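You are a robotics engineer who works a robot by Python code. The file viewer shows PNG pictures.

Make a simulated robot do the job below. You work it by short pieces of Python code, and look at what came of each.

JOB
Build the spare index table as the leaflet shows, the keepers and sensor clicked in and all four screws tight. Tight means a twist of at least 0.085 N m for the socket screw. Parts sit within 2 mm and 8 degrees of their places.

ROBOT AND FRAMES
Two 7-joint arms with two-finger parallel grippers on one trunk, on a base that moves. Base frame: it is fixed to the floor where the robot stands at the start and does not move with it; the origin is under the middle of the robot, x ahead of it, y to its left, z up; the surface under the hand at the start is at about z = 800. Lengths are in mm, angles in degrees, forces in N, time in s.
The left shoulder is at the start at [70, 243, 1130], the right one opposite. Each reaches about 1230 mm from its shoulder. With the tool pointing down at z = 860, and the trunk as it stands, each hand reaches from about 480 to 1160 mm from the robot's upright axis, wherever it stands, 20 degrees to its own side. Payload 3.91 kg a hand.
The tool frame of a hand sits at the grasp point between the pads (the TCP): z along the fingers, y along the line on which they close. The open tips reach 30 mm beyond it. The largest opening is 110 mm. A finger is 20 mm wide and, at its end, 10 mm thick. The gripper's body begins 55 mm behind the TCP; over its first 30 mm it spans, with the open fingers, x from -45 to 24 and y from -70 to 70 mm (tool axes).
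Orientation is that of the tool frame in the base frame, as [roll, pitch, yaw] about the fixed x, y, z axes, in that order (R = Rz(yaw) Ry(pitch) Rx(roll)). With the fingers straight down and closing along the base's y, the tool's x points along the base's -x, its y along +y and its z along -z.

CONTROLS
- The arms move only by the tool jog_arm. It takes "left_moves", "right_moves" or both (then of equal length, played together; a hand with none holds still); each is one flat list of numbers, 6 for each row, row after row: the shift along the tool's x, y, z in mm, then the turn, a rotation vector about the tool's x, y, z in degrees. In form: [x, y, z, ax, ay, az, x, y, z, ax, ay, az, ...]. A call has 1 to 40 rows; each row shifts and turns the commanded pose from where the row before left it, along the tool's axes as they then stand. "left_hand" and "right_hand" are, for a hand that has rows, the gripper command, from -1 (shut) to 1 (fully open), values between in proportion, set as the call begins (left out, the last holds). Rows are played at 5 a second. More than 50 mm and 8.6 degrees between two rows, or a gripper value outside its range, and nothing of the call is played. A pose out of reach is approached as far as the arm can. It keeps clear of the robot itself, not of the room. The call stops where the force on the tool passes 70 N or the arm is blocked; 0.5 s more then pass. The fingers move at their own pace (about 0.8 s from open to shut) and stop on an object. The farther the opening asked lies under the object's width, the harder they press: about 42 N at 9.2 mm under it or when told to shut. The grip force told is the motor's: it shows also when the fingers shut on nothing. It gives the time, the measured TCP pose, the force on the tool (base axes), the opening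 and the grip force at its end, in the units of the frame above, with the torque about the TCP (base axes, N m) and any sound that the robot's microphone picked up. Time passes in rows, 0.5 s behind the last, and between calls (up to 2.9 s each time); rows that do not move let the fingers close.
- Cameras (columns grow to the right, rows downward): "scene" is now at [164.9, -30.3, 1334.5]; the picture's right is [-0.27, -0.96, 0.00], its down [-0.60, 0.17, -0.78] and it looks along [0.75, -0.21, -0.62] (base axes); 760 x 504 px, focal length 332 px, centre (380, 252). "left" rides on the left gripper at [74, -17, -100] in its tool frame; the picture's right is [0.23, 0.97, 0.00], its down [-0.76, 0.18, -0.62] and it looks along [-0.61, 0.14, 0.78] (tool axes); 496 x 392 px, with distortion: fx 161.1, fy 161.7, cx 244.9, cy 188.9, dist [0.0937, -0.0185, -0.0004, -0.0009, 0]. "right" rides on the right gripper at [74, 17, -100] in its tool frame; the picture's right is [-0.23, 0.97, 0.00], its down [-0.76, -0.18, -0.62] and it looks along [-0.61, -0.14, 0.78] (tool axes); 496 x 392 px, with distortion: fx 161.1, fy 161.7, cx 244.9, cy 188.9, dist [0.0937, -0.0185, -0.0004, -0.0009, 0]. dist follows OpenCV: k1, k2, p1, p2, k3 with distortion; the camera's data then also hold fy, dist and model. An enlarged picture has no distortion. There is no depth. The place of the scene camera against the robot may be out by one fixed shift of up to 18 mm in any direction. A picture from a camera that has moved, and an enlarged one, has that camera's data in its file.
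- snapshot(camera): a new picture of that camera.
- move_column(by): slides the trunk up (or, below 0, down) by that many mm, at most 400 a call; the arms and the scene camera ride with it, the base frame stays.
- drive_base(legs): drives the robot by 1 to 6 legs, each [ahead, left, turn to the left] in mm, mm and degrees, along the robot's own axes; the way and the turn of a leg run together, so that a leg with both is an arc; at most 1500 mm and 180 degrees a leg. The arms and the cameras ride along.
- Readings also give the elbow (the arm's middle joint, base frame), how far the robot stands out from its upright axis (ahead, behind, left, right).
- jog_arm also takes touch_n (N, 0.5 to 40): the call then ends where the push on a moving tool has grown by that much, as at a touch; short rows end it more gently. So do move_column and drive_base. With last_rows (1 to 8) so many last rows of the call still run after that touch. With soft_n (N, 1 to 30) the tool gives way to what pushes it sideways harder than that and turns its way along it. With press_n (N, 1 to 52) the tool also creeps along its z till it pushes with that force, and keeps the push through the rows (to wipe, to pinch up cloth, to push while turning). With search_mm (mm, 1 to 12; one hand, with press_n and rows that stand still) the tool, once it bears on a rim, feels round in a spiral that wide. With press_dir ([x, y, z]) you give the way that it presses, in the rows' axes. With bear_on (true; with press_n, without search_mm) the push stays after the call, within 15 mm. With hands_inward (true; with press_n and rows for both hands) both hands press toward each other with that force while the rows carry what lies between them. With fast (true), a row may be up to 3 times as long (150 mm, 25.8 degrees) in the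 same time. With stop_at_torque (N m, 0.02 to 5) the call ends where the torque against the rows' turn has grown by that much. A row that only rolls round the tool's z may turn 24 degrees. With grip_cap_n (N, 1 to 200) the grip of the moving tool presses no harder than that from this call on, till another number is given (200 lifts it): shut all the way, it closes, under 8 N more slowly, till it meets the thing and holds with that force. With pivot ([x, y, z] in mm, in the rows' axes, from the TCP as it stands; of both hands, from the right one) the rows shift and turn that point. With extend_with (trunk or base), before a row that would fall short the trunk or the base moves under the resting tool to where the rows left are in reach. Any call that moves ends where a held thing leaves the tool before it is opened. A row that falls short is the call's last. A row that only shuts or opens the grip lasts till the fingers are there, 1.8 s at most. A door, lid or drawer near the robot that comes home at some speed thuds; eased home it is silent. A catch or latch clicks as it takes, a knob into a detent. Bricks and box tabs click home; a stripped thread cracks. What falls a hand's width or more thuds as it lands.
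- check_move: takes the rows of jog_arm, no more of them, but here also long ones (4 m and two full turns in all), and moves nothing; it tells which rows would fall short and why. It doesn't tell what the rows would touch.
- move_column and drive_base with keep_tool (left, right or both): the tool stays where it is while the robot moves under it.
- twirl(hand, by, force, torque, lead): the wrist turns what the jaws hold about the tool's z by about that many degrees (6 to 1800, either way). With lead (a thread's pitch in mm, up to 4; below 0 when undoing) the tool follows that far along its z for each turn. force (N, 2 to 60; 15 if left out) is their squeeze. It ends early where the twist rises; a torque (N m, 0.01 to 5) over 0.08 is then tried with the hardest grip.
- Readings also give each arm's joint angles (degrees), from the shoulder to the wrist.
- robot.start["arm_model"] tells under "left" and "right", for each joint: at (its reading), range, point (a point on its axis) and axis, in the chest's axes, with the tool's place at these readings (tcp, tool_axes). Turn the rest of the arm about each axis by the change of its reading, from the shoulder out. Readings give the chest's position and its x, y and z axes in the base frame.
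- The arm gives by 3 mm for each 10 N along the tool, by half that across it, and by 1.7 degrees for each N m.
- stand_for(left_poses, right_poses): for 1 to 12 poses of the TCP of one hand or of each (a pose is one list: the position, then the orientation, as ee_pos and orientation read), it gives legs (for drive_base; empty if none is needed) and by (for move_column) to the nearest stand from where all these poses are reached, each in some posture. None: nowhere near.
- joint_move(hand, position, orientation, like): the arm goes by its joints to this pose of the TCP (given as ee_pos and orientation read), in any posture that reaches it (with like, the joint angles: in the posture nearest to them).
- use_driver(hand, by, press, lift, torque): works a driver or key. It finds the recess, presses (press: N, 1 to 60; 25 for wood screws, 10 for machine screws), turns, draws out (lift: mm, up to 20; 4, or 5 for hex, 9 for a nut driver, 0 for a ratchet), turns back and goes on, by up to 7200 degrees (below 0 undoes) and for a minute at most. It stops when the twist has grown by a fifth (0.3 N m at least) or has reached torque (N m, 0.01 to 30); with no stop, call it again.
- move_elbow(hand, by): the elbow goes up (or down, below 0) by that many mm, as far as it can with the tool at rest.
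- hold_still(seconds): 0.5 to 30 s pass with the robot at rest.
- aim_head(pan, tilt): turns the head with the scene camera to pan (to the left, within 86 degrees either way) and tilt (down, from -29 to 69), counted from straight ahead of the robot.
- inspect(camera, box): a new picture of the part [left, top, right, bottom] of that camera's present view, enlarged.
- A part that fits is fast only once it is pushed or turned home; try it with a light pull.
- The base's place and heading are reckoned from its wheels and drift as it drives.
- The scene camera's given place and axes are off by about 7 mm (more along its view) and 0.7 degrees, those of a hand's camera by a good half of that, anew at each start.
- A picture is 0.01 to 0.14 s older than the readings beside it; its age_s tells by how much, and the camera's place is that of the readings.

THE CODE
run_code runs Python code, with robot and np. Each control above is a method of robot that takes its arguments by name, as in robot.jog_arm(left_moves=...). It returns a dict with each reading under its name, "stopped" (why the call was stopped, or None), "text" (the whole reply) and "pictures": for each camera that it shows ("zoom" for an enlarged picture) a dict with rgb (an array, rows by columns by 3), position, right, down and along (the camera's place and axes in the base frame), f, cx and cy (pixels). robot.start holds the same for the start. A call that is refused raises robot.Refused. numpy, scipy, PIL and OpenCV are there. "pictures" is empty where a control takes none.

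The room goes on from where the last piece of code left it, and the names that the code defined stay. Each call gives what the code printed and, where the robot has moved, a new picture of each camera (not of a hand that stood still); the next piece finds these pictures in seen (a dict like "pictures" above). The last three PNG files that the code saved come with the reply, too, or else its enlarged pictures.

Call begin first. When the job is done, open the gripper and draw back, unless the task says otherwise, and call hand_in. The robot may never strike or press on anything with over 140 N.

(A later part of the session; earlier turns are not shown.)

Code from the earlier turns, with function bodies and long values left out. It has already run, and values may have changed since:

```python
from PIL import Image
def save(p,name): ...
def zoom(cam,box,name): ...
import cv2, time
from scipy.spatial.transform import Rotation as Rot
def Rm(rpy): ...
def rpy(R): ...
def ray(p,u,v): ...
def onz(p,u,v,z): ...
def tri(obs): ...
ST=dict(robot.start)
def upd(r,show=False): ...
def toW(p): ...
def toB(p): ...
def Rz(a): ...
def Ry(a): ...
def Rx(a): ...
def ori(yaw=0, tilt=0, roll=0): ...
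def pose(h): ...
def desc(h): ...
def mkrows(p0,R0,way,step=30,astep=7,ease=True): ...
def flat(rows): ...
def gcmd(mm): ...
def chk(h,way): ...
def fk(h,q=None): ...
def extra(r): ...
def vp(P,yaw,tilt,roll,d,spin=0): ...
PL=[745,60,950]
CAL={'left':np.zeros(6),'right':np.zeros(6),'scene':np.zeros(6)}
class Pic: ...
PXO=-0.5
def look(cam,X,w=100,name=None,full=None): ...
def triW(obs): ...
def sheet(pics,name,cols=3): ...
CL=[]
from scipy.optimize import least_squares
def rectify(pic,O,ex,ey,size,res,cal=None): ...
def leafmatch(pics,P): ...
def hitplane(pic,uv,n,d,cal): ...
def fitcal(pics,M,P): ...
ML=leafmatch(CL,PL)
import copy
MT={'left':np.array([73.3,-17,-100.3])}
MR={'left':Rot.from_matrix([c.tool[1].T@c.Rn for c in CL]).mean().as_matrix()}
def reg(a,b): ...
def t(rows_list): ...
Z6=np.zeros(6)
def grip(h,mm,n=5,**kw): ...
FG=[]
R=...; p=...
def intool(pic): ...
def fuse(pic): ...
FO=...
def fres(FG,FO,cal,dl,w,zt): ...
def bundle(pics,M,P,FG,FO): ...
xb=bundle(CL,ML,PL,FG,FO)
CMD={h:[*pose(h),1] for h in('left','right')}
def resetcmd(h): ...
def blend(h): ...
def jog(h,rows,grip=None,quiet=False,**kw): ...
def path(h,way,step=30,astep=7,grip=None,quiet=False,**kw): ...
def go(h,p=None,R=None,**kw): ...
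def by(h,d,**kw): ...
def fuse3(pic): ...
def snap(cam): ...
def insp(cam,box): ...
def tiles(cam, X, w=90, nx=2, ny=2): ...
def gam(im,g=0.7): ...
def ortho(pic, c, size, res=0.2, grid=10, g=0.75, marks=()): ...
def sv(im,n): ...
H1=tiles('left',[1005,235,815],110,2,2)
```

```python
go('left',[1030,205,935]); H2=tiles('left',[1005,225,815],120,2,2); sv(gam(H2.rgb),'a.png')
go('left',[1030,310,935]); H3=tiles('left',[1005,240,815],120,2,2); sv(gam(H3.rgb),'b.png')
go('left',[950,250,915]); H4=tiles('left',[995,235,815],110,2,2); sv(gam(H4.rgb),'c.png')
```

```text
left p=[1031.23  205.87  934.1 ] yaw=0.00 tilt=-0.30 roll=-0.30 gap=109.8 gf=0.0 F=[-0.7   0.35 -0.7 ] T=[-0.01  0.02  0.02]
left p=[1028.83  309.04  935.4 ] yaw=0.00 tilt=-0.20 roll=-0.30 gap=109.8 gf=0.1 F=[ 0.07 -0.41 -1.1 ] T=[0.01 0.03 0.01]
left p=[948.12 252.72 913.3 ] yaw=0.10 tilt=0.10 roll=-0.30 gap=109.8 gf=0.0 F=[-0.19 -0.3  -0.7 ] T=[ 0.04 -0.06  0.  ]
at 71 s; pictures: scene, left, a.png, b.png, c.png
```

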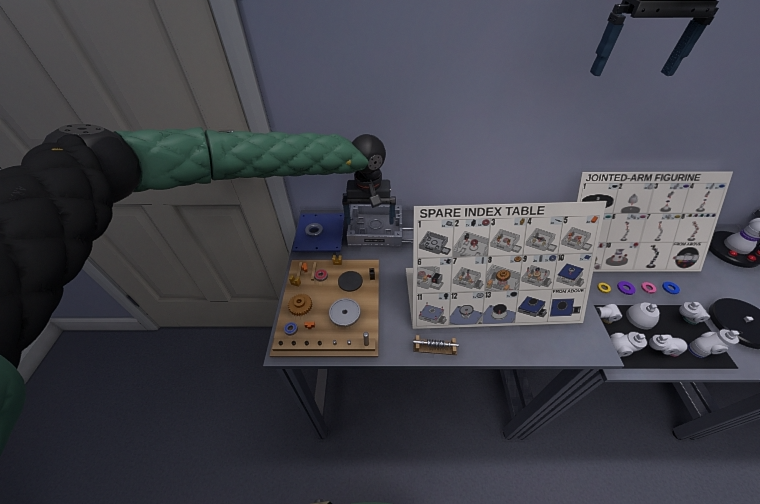

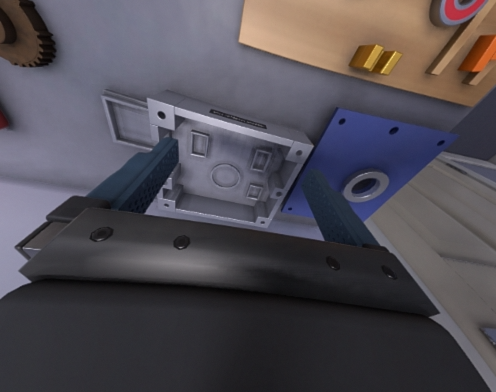

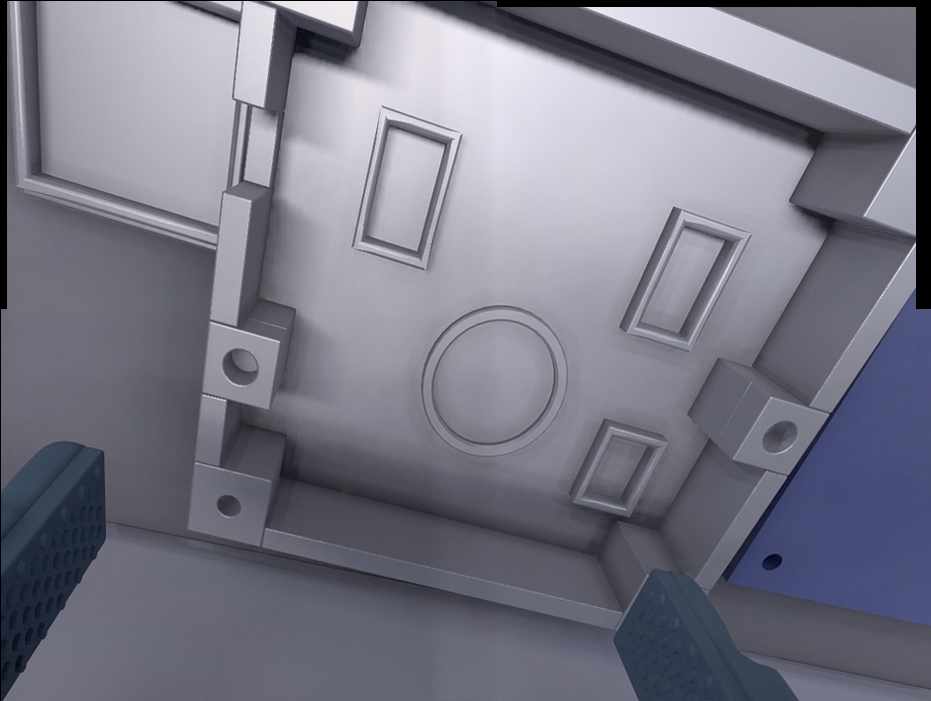

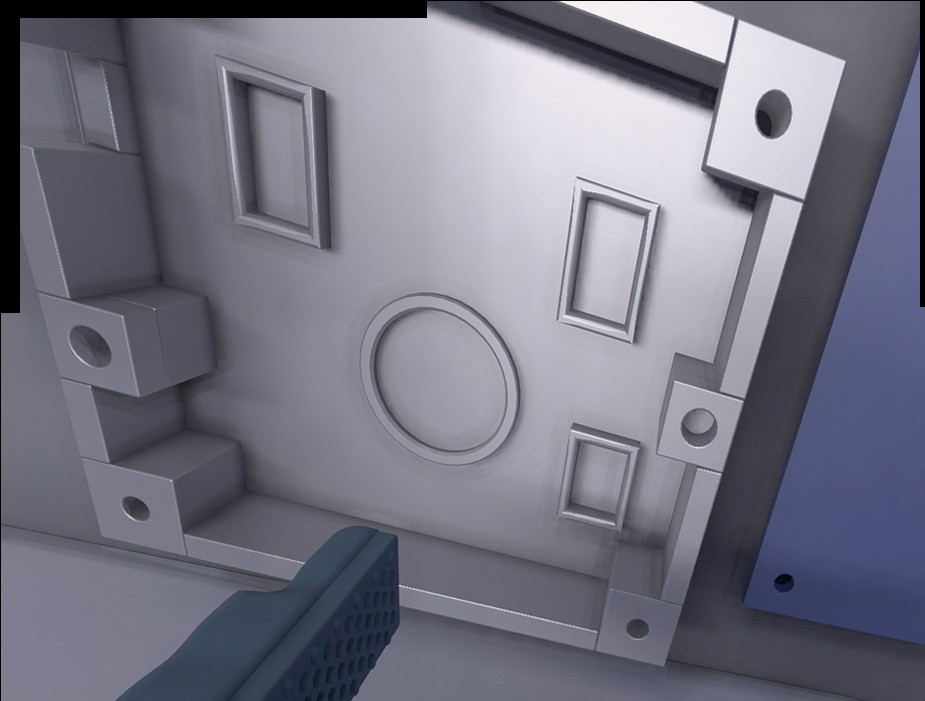

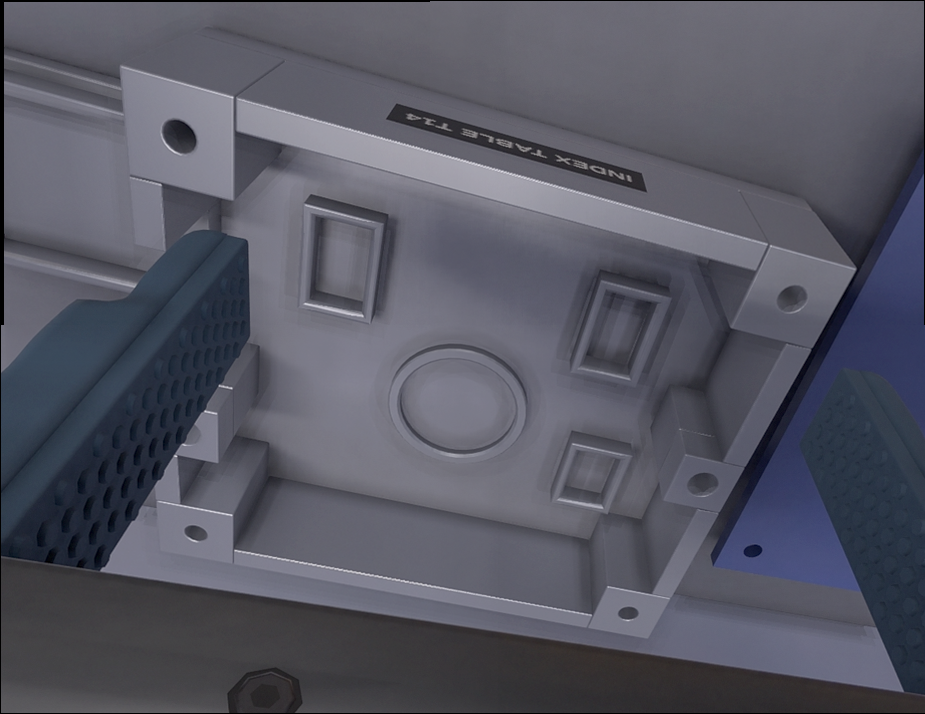

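```python
def ba(pics,pts,sp=0.5,sr=0.08,spx=1.0,show=True):
    names=list(pts);X0=np.array([triW([(pics[i],*uv) for i,uv in pts[n].items()])[0] for n in names]);N=len(pics)
    def mk(e):
        Q=[]
        for c,ee in zip(pics,e):
            q=copy.copy(c);q.on=c.on+ee[:3];q.Rn=Rot.from_rotvec(np.radians(ee[3:])).as_matrix()@c.Rn;Q.append(q)
        return Q
    def res(x):
        e=x[:6*N].reshape(N,6);X=x[6*N:].reshape(-1,3);Q=mk(e)
        return np.concatenate([(Q[i].proj(X[k])-uv)/spx for k,n in enumerate(names) for i,uv in pts[n].items()]+[(e[:,:3]/sp).ravel(),(e[:,3:]/sr).ravel()])
    s=least_squares(res,np.r_[np.zeros(6*N),X0.ravel()],loss='soft_l1',f_scale=2);e=s.x[:6*N].reshape(N,6);X=s.x[6*N:].reshape(-1,3);Q=mk(e)
    if show:
        print(e)
        for k,n in enumerate(names): print(n,X[k],[round(float(np.linalg.norm(Q[i].proj(X[k])-uv)),1) for i,uv in pts[n].items()])
    return Q,dict(zip(names,X))
HP=dict(dL={0:(725,441),1:(780,437),2:(699,427),3:(703,484)},dR={1:(240,366),2:(90,346)},sFL={0:(832,208),2:(773,113),3:(792,298)},sBL={0:(639,600),2:(637,628),3:(628,613)},sBR={1:(228,506),2:(136,509),3:(196,534)},
 pRfr={0:(307,122),1:(383,106),2:(217,56)},pRbl={0:(374,271),1:(427,268),2:(319,247),3:(370,322)},pRbr={0:(295,250),1:(353,247),2:(233,222),3:(299,305)},
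 pLbl={0:(652,345),1:(690,350),2:(633,342),3:(635,385)},pLfl={0:(692,239),1:(752,233),2:(660,205),3:(671,296)},
 sebl={0:(616,499),1:(630,515),2:(622,529),3:(607,513)},sefl={0:(644,428),1:(668,441),2:(640,447),3:(632,454)},
 ring={0:(462,372),1:(495,382),2:(440,379),3:(457,403)},floor={0:(260,461),2:(247,492),3:(268,476)},lid={0:(767,543),1:(772,562),2:(784,583),3:(753,551)},
 cFL={0:(903,169),2:(845,62),3:(855,268)},cBL={0:(660,629),2:(665,666),3:(649,638)},cBR={1:(188,529),2:(101,535),3:(159,553)})
HQ,HX=ba([H1,H2,H3,H4],HP)
sv(ortho(HQ[1],[1005,240,HX['pRbl'][2]],(180,150),0.18),'a.png')
```

```text
[[ 0.31 -0.28 -0.34 -0.05 -0.    0.07]
 [-0.01  0.02 -0.13 -0.    0.   -0.  ]
 [-0.77  0.88  0.31  0.08  0.02 -0.05]
 [ 0.35 -0.45  0.16 -0.03 -0.02 -0.04]]
dL [1002.25  308.72  845.71] [0.6, 0.1, 0.3, 0.5]
dR [1018.48  164.49  845.57] [0.0, 0.0]
sFL [942.48 308.21 845.91] [0.4, 0.2, 0.2]
sBL [1061.78  304.93  845.85] [1.0, 0.4, 0.6]
sBR [1058.17  165.68  845.85] [0.9, 0.5, 1.0]
pRfr [959.31 187.52 815.6 ] [1.6, 0.5, 1.1]
pRbl [990.06 207.34 816.83] [1.4, 0.3, 1.2, 1.1]
pRbr [989.89 186.58 816.15] [0.8, 0.7, 1.0, 1.6]
pLbl [992.52 288.17 815.52] [0.9, 0.7, 0.3, 0.9]
pLfl [962.09 288.88 815.62] [0.9, 0.7, 0.4, 0.5]
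sebl [1044.73  294.55  816.79] [1.0, 0.3, 2.0, 0.7]
sefl [1019.    295.46  814.77] [0.8, 0.3, 0.4, 0.7]
ring [1015.16  236.3   812.05] [0.4, 0.9, 0.4, 0.9]
floor [1063.16  176.66  809.84] [0.5, 0.4, 0.6]
lid [1049.22  350.62  817.86] [0.6, 0.3, 0.2, 0.3]
cFL [932.22 319.45 845.09] [1.2, 0.6, 0.5]
cBL [1073.23  316.23  845.16] [0.2, 0.1, 0.3]
cBR [1067.92  154.91  846.95] [0.5, 1.4, 1.4]
at 71 s; pictures: a.png
```

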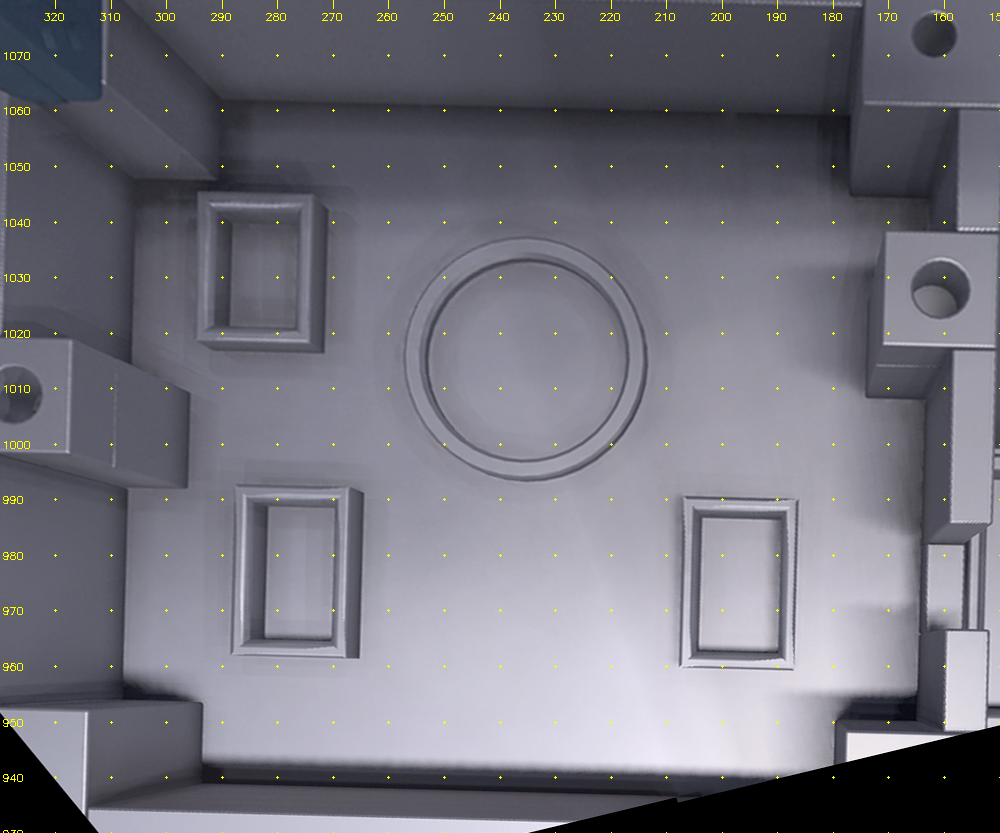

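```python
go('left',[1000,400,935]); Ld1=tiles('left',[985,410,818],130,2,2)
go('left',[960,450,935]); Ld2=tiles('left',[985,410,818],130,2,2)
sheet([gam(Ld1.rgb),gam(Ld2.rgb)],'a.png',2)
print(Ld1.rgb.shape,Ld2.rgb.shape)
go('left',[850,440,905]); B1=tiles('left',[835,415,815],120,2,2); sv(gam(B1.rgb),'b.png')
go('left',[870,370,905]); B2=tiles('left',[835,410,815],120,2,2); sv(gam(B2.rgb),'c.png')
```

```text
left p=[998.37 399.73 934.2 ] yaw=-0.10 tilt=-0.10 roll=-0.40 gap=109.8 gf=0.0 F=[ 1.06 -0.19 -0.1 ] T=[-0.03  0.01  0.03]
left p=[959.63 448.93 933.4 ] yaw=0.00 tilt=-0.10 roll=-0.30 gap=109.8 gf=0.0 F=[ 0.64  0.28 -0.7 ] T=[0.01 0.02 0.01]
(701, 933, 3) (702, 919, 3)
left p=[848.28 439.03 905.7 ] yaw=0.00 tilt=-0.00 roll=-0.30 gap=109.8 gf=0.1 F=[ 0.01  0.22 -0.2 ] T=[-0.03  0.03 -0.01]
left p=[869.11 369.88 904.  ] yaw=0.00 tilt=-0.10 roll=-0.30 gap=109.8 gf=0.2 F=[-0.13 -0.71  0.3 ] T=[-0.02 -0.01 -0.03]
at 77 s; pictures: scene, left, a.png, b.png, c.png
```

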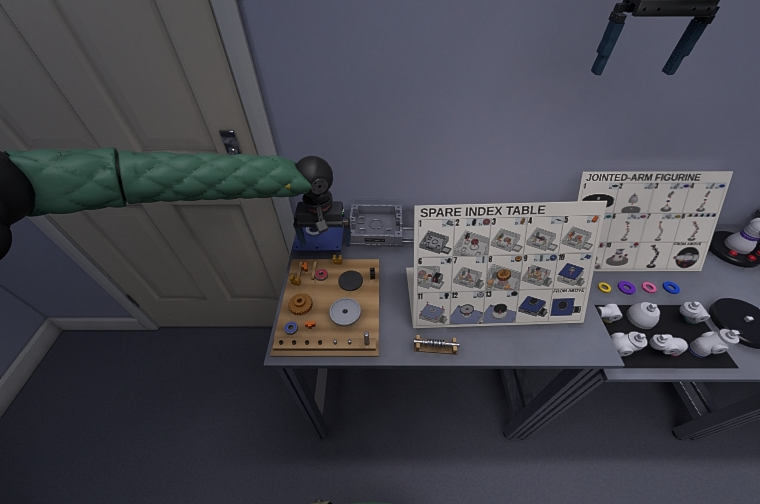

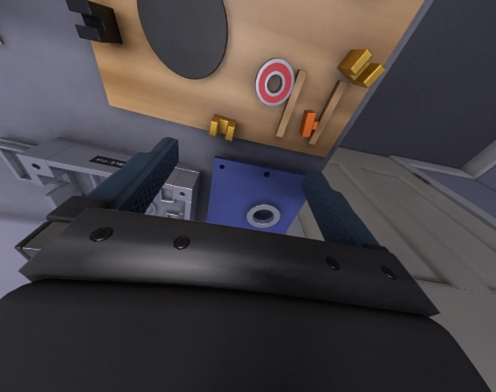

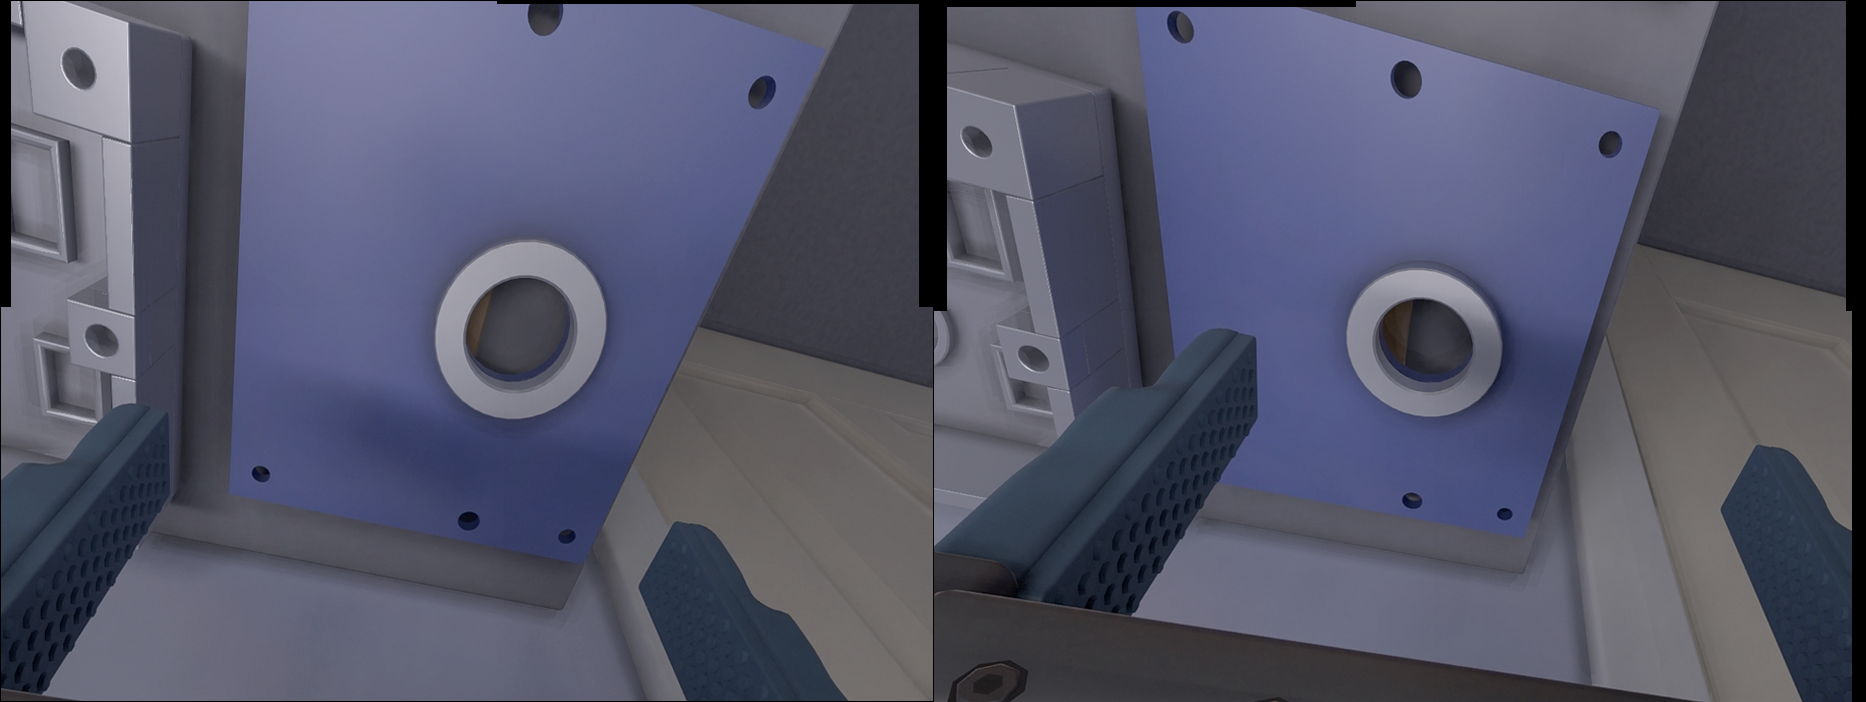

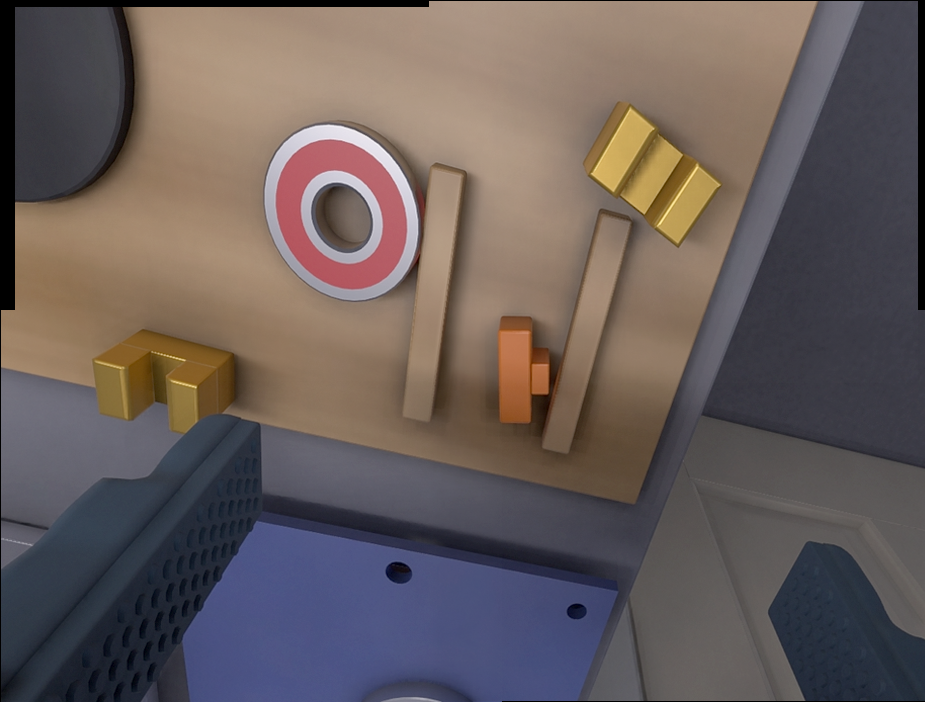

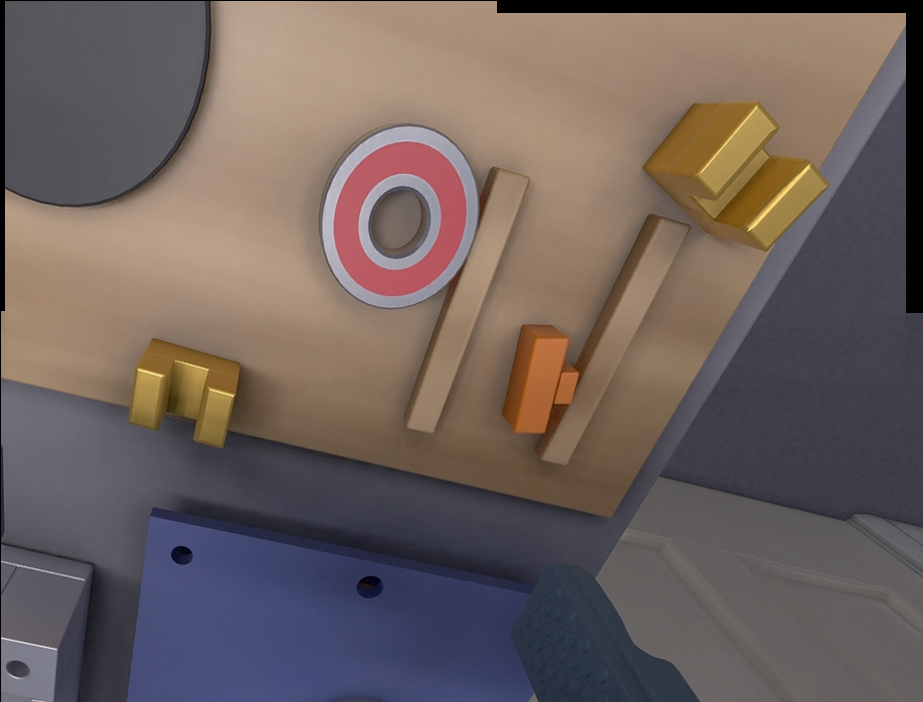

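```python
go('left',[850,310,905]); B3=tiles('left',[820,295,815],120,2,2)
go('left',[820,255,905]); B4=tiles('left',[820,290,815],120,2,2)
sheet([gam(B3.rgb),gam(B4.rgb)],'a.png',2);print(B3.rgb.shape,B4.rgb.shape)
go('left',[720,380,905]); B5=tiles('left',[705,410,815],120,2,2)
go('left',[700,450,905]); B6=tiles('left',[700,415,815],120,2,2)
sheet([gam(B5.rgb),gam(B6.rgb)],'b.png',2);print(B5.rgb.shape,B6.rgb.shape)
go('left',[680,330,915]); B7=tiles('left',[665,310,825],130,2,2)
go('left',[650,270,915]); B8=tiles('left',[660,305,825],130,2,2)
sheet([gam(B7.rgb),gam(B8.rgb)],'c.png',2);print(B7.rgb.shape,B8.rgb.shape)
```

```text
left p=[850.2  310.99 903.8 ] yaw=0.00 tilt=-0.10 roll=-0.30 gap=109.8 gf=0.2 F=[-0.3  -0.57  0.  ] T=[0.01 0.   0.01]
left p=[819.88 255.51 905.6 ] yaw=0.00 tilt=-0.10 roll=-0.20 gap=109.8 gf=0.1 F=[ 0.5   0.11 -0.6 ] T=[ 0.03 -0.03  0.  ]
(696, 935, 3) (704, 925, 3)
left p=[719.95 379.58 905.3 ] yaw=0.00 tilt=-0.10 roll=-0.30 gap=109.8 gf=0.2 F=[ 0.19  1.06 -0.7 ] T=[-0.01  0.01 -0.01]
left p=[700.41 448.52 905.7 ] yaw=0.00 tilt=-0.10 roll=-0.30 gap=109.8 gf=0.1 F=[ 0.07 -0.41 -0.1 ] T=[ 0.02 -0.01 -0.01]
(699, 925, 3) (703, 924, 3)
left p=[679.13 328.9  915.8 ] yaw=0.10 tilt=-0.10 roll=-0.20 gap=109.8 gf=0.1 F=[0.02 0.45 0.2 ] T=[-0.01 -0.   -0.02]
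left p=[649.82 270.59 914.4 ] yaw=0.10 tilt=-0.10 roll=-0.30 gap=109.8 gf=0.0 F=[ 0.03 -0.31 -0.5 ] T=[-0.01 -0.01 -0.01]
(701, 931, 3) (705, 922, 3)
at 86 s; pictures: scene, left, a.png, b.png, c.png
```

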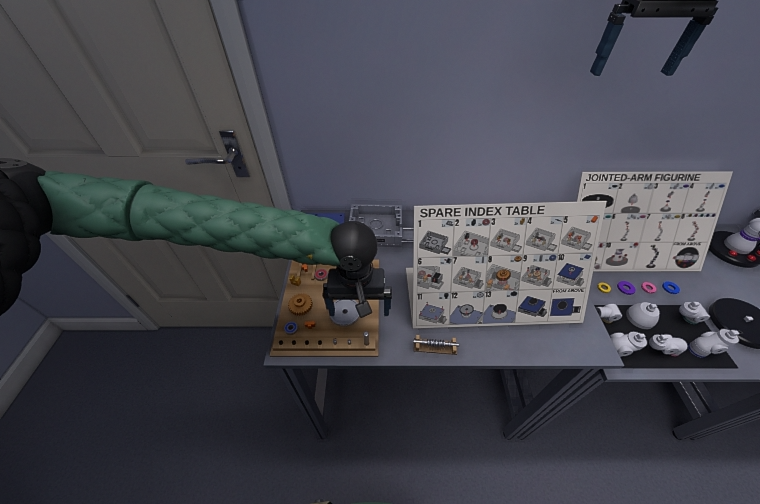

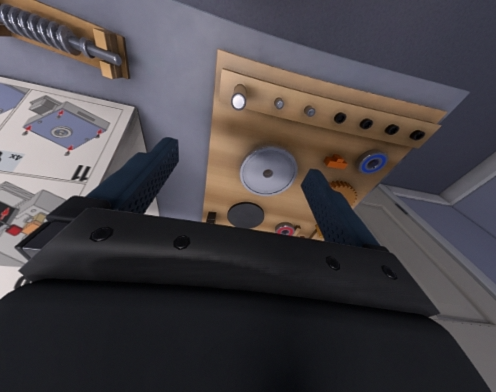

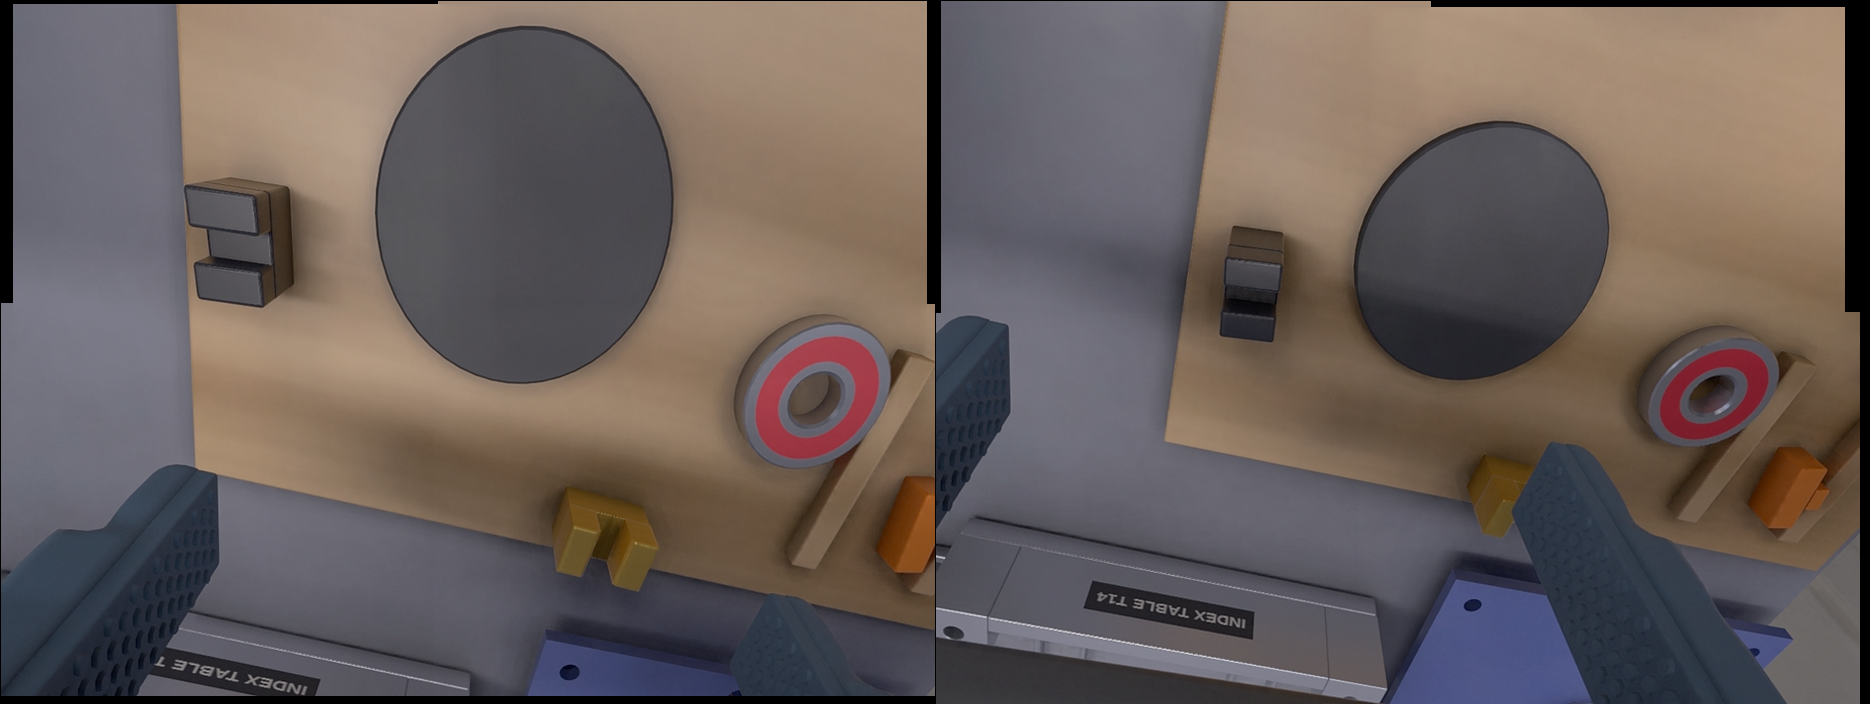

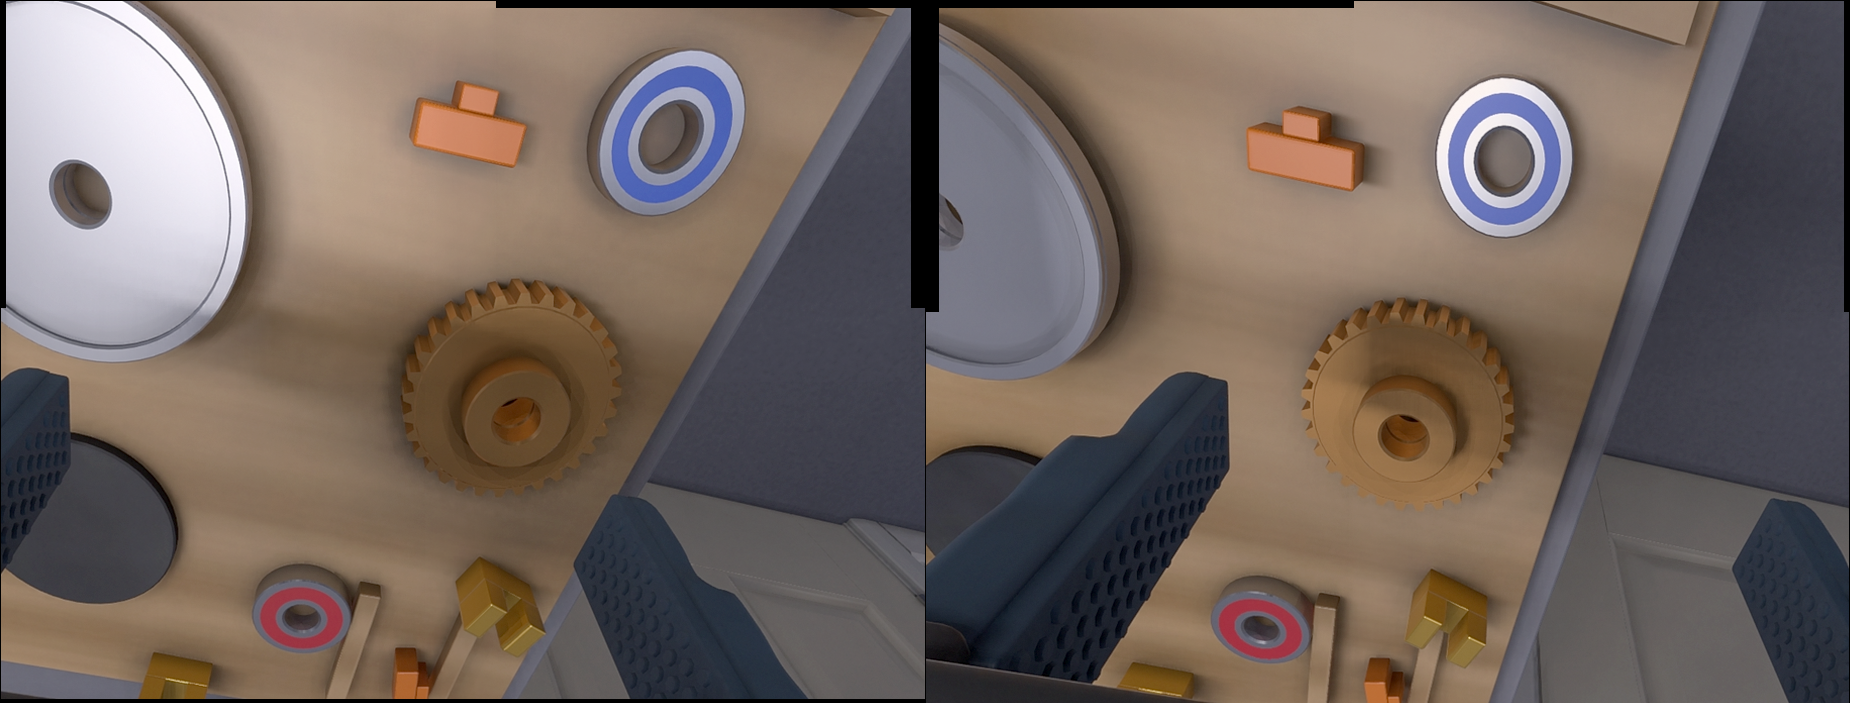

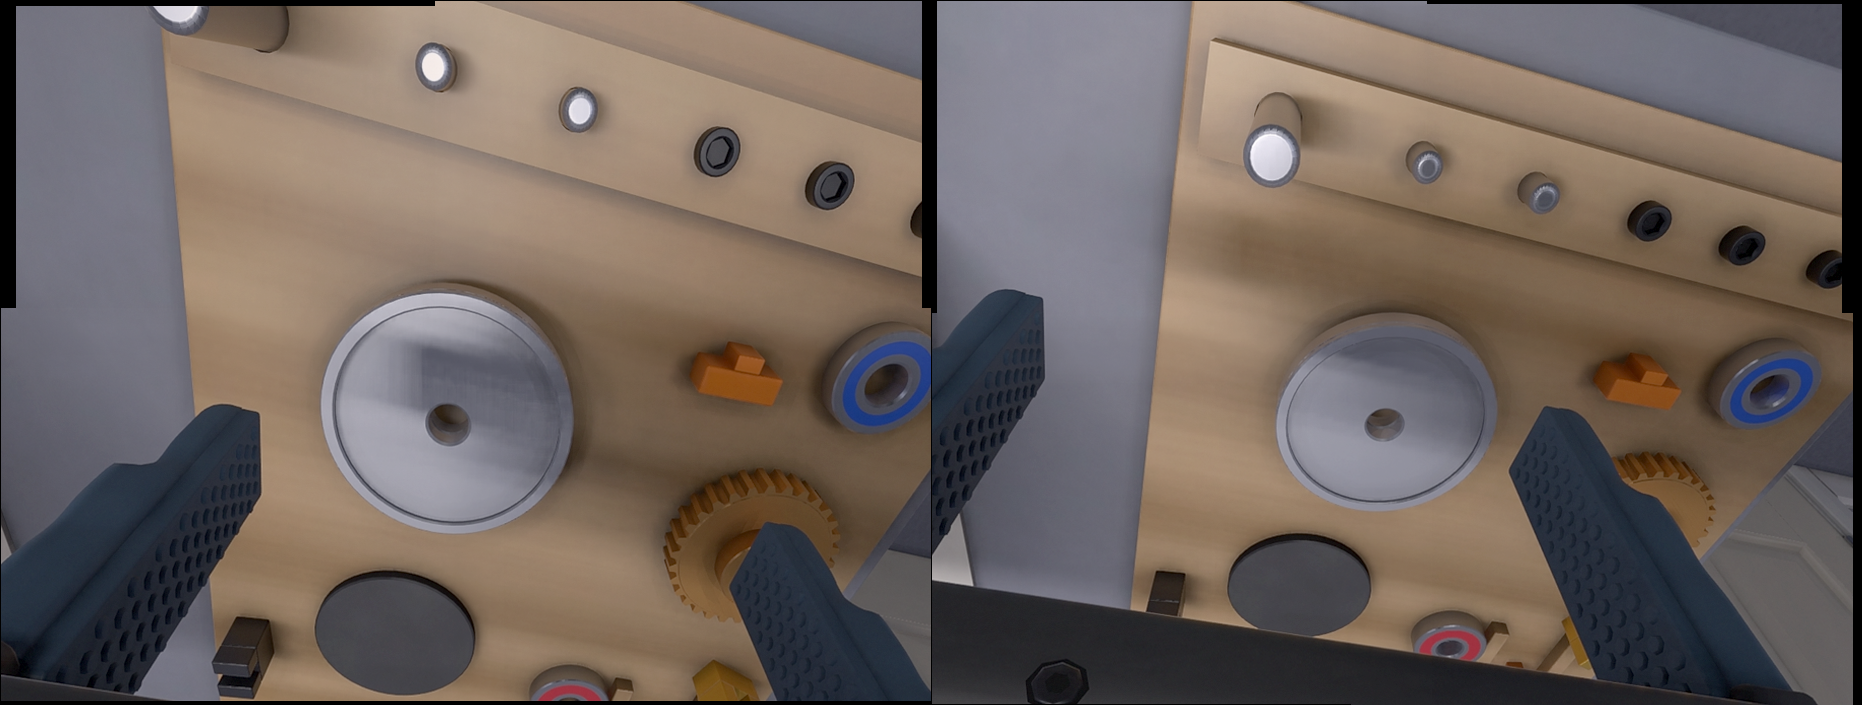

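```python
BP=dict(red={0:(342,212),1:(399,221),2:(816,395),3:(778,391),4:(301,617),5:(335,627)},
Afr={0:(94,360),1:(138,369),2:(576,523)},Abr={0:(100,413),1:(129,423),2:(558,570)},Afl={0:(197,383),1:(233,392),2:(657,545)},Abl={1:(223,446),2:(640,590)},
Ain1={0:(127,365),1:(165,373),2:(599,528)},Ain2={0:(167,377),1:(207,388),2:(632,540)},
Abase_r={0:(143,330),1:(152,340),2:(568,489)},Abase_l={0:(234,353),1:(239,363),2:(643,505)},Aslot={0:(150,351),1:(174,360)},
Bfr={0:(629,106),1:(759,103)},Bbr={0:(588,172),1:(696,173)},Bfl={0:(721,184),1:(828,184)},Bbl={0:(678,247),1:(767,249)},
k1a={0:(499,330),1:(541,337)},k1b={0:(531,331),1:(568,338)},k1c={0:(531,422),1:(542,432)},k1d={0:(499,422),1:(516,432)},k1t1={0:(549,364),1:(578,372)},k1t2={0:(548,394),1:(569,403)},
s1fr={0:(431,169),1:(498,169)},s1bl={0:(430,421),1:(434,432)},s2fr={0:(600,214),1:(661,218)},s2bl={0:(568,453),1:(566,464)},
bBL={0:(636,502),1:(612,517),3:(882,569)},
se_fr={2:(185,185),3:(291,257)},se_fl={2:(257,194),3:(348,263)},se_bl={2:(263,306),3:(339,341)},se_br={2:(198,296),3:(285,335)},se_in={2:(259,235),3:(346,292)},
lnr={1:(181,555),2:(570,672),3:(537,605),9:(247,27)},lnm={0:(399,572),1:(369,586),8:(545,17),9:(473,79)},lnl={0:(577,611),8:(762,92),9:(677,144)},lfm={8:(469,521),9:(479,500)},lfl={8:(567,536),9:(572,514)},lring={8:(521,333),9:(491,345)},
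lfr={8:(261,473),10:(767,543),11:(772,562),12:(784,583)},dL={8:(100,341),9:(100,358),10:(725,441),11:(780,437),12:(699,427)},sFL={8:(79,68),9:(43,141),10:(832,208),12:(773,113)},
tBL={8:(563,609),9:(591,573)},
k2a={4:(418,98),5:(322,127),6:(704,365),7:(680,375)},k2b={4:(526,125),5:(430,151),6:(782,380),7:(749,388)},k2c={4:(514,166),5:(428,190),6:(772,405),7:(740,409)},k2d={5:(323,166),6:(697,390),7:(673,396)},k2t1={4:(464,83),5:(359,110),6:(738,355)},k2t2={4:(499,91),5:(395,117),6:(764,360)},
blue={4:(673,135),5:(580,158),6:(888,381),7:(839,388)},hub={4:(516,420),5:(479,437)},disc={4:(80,194),6:(448,424),7:(453,424)},
shaft={7:(341,157),6:(178,5)},dw1={6:(433,66),7:(498,165)},dw2={6:(579,110),7:(614,197)},sc1={6:(719,152),7:(722,223)},sc2={6:(834,186),7:(815,247)})
BQ,BX=ba([B1,B2,B3,B4,B5,B6,B7,B8,Ld1,Ld2,H1,H2,H3],BP)
```

```text
[[-0.34 -0.03 -0.29 -0.    0.02  0.  ]
 [-0.48  0.29  0.11  0.05  0.03 -0.05]
 [ 0.27  0.1   0.16  0.01 -0.02 -0.05]
 [ 0.99 -0.15  0.17 -0.02 -0.06 -0.01]
 [-0.18 -0.36 -0.07 -0.04  0.02 -0.03]
 [-0.65 -0.25  0.12 -0.02  0.05 -0.02]
 [-0.1  -0.05 -0.49 -0.01 -0.03 -0.2 ]
 [ 1.63 -0.56  0.35 -0.02 -0.03  0.02]
 [ 0.06  0.53 -0.13  0.05  0.    0.02]
 [-0.37  0.56  0.18  0.04  0.   -0.03]
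 [ 0.43 -0.4  -0.23 -0.04 -0.02 -0.01]
 [ 0.06 -0.   -0.   -0.   -0.   -0.01]
 [-0.45  0.36  0.08  0.03  0.04 -0.01]]
red [812.79 383.56 816.42] [2.0, 2.7, 0.4, 0.4, 2.2, 0.1]
Afr [853.88 331.51 833.49] [0.7, 1.2, 2.6]
Abr [867.44 330.8  833.57] [0.1, 0.3, 0.2]
Afl [854.52 354.37 832.26] [0.3, 0.4, 0.5]
Abl [867.55 354.34 834.3 ] [0.5, 0.6]
Ain1 [854.09 337.92 831.66] [0.6, 0.8, 0.8]
Ain2 [854.77 347.63 832.49] [1.1, 2.0, 0.8]
Abase_r [854.21 331.32 808.47] [1.0, 0.9, 1.4]
Abase_l [854.74 354.58 807.37] [0.3, 0.6, 0.8]
Aslot [854.14 338.45 820.5 ] [0.1, 0.1]
Bfr [778.44 439.81 834.26] [0.1, 0.1]
Bbr [790.58 435.23 833.47] [0.4, 0.4]
Bfl [786.12 462.28 832.85] [0.2, 0.2]
Bbl [798.84 457.73 833.36] [0.4, 0.4]
k1a [827.37 423.83 823.24] [0.1, 0.1]
k1b [826.58 431.64 820.04] [0.3, 0.3]
k1c [850.03 437.16 818.48] [0.2, 0.2]
k1d [850.39 428.53 822.8 ] [0.1, 0.1]
k1t1 [833.3  437.98 820.14] [0.2, 0.2]
k1t2 [840.92 439.64 820.03] [0.2, 0.2]
s1fr [799.32 401.98 814.77] [1.4, 1.4]
s1bl [857.86 410.02 815.07] [0.1, 0.1]
s2fr [798.95 441.5  815.59] [0.0, 0.0]
s2bl [858.05 449.93 814.46] [0.2, 0.2]
bBL [872.72 476.35 806.39] [1.1, 1.0, 0.2]
se_fr [802.88 235.79 834.53] [0.0, 0.0]
se_fl [801.14 249.31 834.11] [0.2, 0.2]
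se_bl [820.43 251.43 835.35] [0.6, 0.8]
se_br [821.94 237.86 835.13] [0.2, 0.3]
se_in [807.67 250.29 835.47] [0.3, 0.4]
lnr [910.13 348.33 820.08] [0.6, 0.7, 0.6, 0.4]
lnm [907.94 407.43 818.75] [0.7, 0.1, 1.1, 1.9]
lnl [908.77 466.5  819.86] [0.5, 0.6, 0.9]
lfm [1049.36  428.91  819.89] [0.4, 0.4]
lfl [1046.97  468.    819.96] [0.2, 0.2]
lring [977.08 423.93 829.37] [0.3, 0.3]
lfr [1048.67  349.55  819.27] [0.8, 0.5, 0.2, 0.2]
dL [1002.07  307.86  847.18] [1.3, 0.8, 0.1, 0.2, 0.4]
sFL [942.78 307.52 847.19] [0.4, 0.6, 0.6, 0.7]
tBL [1096.72  489.34  799.56] [0.1, 0.1]
k2a [656.72 379.32 820.41] [2.4, 0.7, 1.5, 1.3]
k2b [655.41 403.33 821.85] [0.2, 0.5, 0.2, 0.6]
k2c [662.97 403.75 822.97] [1.5, 0.4, 1.0, 2.0]
k2d [664.06 380.1  821.87] [0.1, 0.3, 0.4]
k2t1 [651.59 387.61 821.87] [0.4, 0.2, 0.7]
k2t2 [651.09 395.31 822.14] [0.2, 0.6, 0.5]
blue [649.37 436.35 818.31] [1.9, 1.0, 1.1, 0.5]
hub [716.85 424.48 831.37] [0.3, 0.3]
disc [690.99 309.51 824.94] [0.2, 1.0, 0.8]
shaft [611.06 253.24 862.71] [2.3, 1.7]
dw1 [608.94 293.1  832.57] [0.1, 0.1]
dw2 [608.88 325.6  832.58] [0.1, 0.2]
sc1 [608.76 360.27 827.01] [0.4, 0.5]
sc2 [608.54 390.7  825.63] [0.4, 0.5]
at 86 s; pictures: none, as the robot has not moved
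```

```python
def onplane(pic,u,v,ax,val):
    o,d=pic.ray(u,v); return o+d*(val-o[ax])/d[ax]
t=intool(FG[4][1][0])
for uv in [(178,189),(205,189),(409,234),(369,217),(222,88),(352,110),(150,300),(425,300),(140,385)]: print(uv,onplane(t,*uv,0,10))
for p in ([935,232,870],[975,125,880],[1030,285,880],[812,383,850],[610,250,870],[620,99,870]):
    print(p,[ (y,chk('left',[([p[0],max(p[1],300),1000],ori(y/2)),(p,ori(y))])[:60]) for y in(-90,-60,90,180)])
```

```text
(178, 189) [ 10.   -13.34  -0.14]
(205, 189) [ 10.   -10.4    0.95]
(409, 234) [10.   13.2   0.25]
(369, 217) [10.    8.61  2.08]
(222, 88) [10.   -9.56 25.6 ]
(352, 110) [10.    8.12 27.44]
(150, 300) [ 10.   -14.46 -19.87]
(425, 300) [ 10.    13.68 -11.57]
(140, 385) [ 10.   -14.17 -31.33]
[935, 232, 870] [(-90, 'left hand would fall short: row 2 (row 2: joint 7 at its end'), (-60, 'left hand would fall short: row 2 (row 2: joint 7 at its end'), (90, 'every row is in reach'), (180, 'every row is in reach')]
[975, 125, 880] [(-90, 'left hand would fall short: row 2 (row 2: joint 7 at its end'), (-60, 'left hand would fall short: row 2 (row 2: joint 7 at its end'), (90, 'every row is in reach'), (180, 'every row is in reach')]
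[1030, 285, 880] [(-90, 'left hand would fall short: row 1, 2 (row 1: joint 7 at its '), (-60, 'left hand would fall short: row 2 (row 2: joint 7 at its end'), (90, 'every row is in reach'), (180, 'every row is in reach')]
[812, 383, 850] [(-90, 'left hand would fall short: row 2 (row 2: joint 7 at its end'), (-60, 'every row is in reach'), (90, 'every row is in reach'), (180, 'every row is in reach')]
[610, 250, 870] [(-90, 'every row is in reach'), (-60, 'every row is in reach'), (90, 'every row is in reach'), (180, 'every row is in reach')]
[620, 99, 870] [(-90, 'every row is in reach'), (-60, 'every row is in reach'), (90, 'every row is in reach'), (180, 'every row is in reach')]
at 86 s; pictures: scene
```

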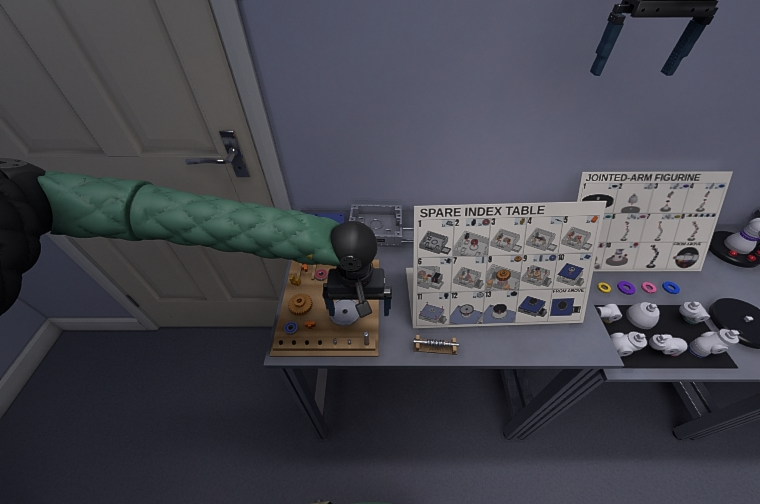

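```python
path('left',[([630,250,960],ori()),([635,130,930],ori())]); W1=tiles('left',[615,95,820],110,2,1)
go('left',[600,85,915]); W2=tiles('left',[615,95,820],110,2,1)
sheet([gam(W1.rgb),gam(W2.rgb)],'a.png',1);print(W1.rgb.shape,W2.rgb.shape)
p=look('left',[740,-130,1000],60)
sheet([ortho(W1,[615,95,822],(150,50),0.15),ortho(W2,[615,95,822],(150,50),0.15)],'b.png',1)
```

```text
left p=[634.73 129.77 930.8 ] yaw=0.10 tilt=-0.00 roll=0.20 gap=109.8 gf=0.0 F=[-1.26 -0.11  0.4 ] T=[ 0.01 -0.04 -0.01]
left p=[601.55  83.84 915.1 ] yaw=0.00 tilt=-0.00 roll=0.40 gap=109.8 gf=0.0 F=[-0.22  0.01  0.2 ] T=[ 0.   -0.01 -0.01]
(391, 924, 3) (388, 924, 3)
at 89 s; pictures: scene, left, a.png, b.png
```

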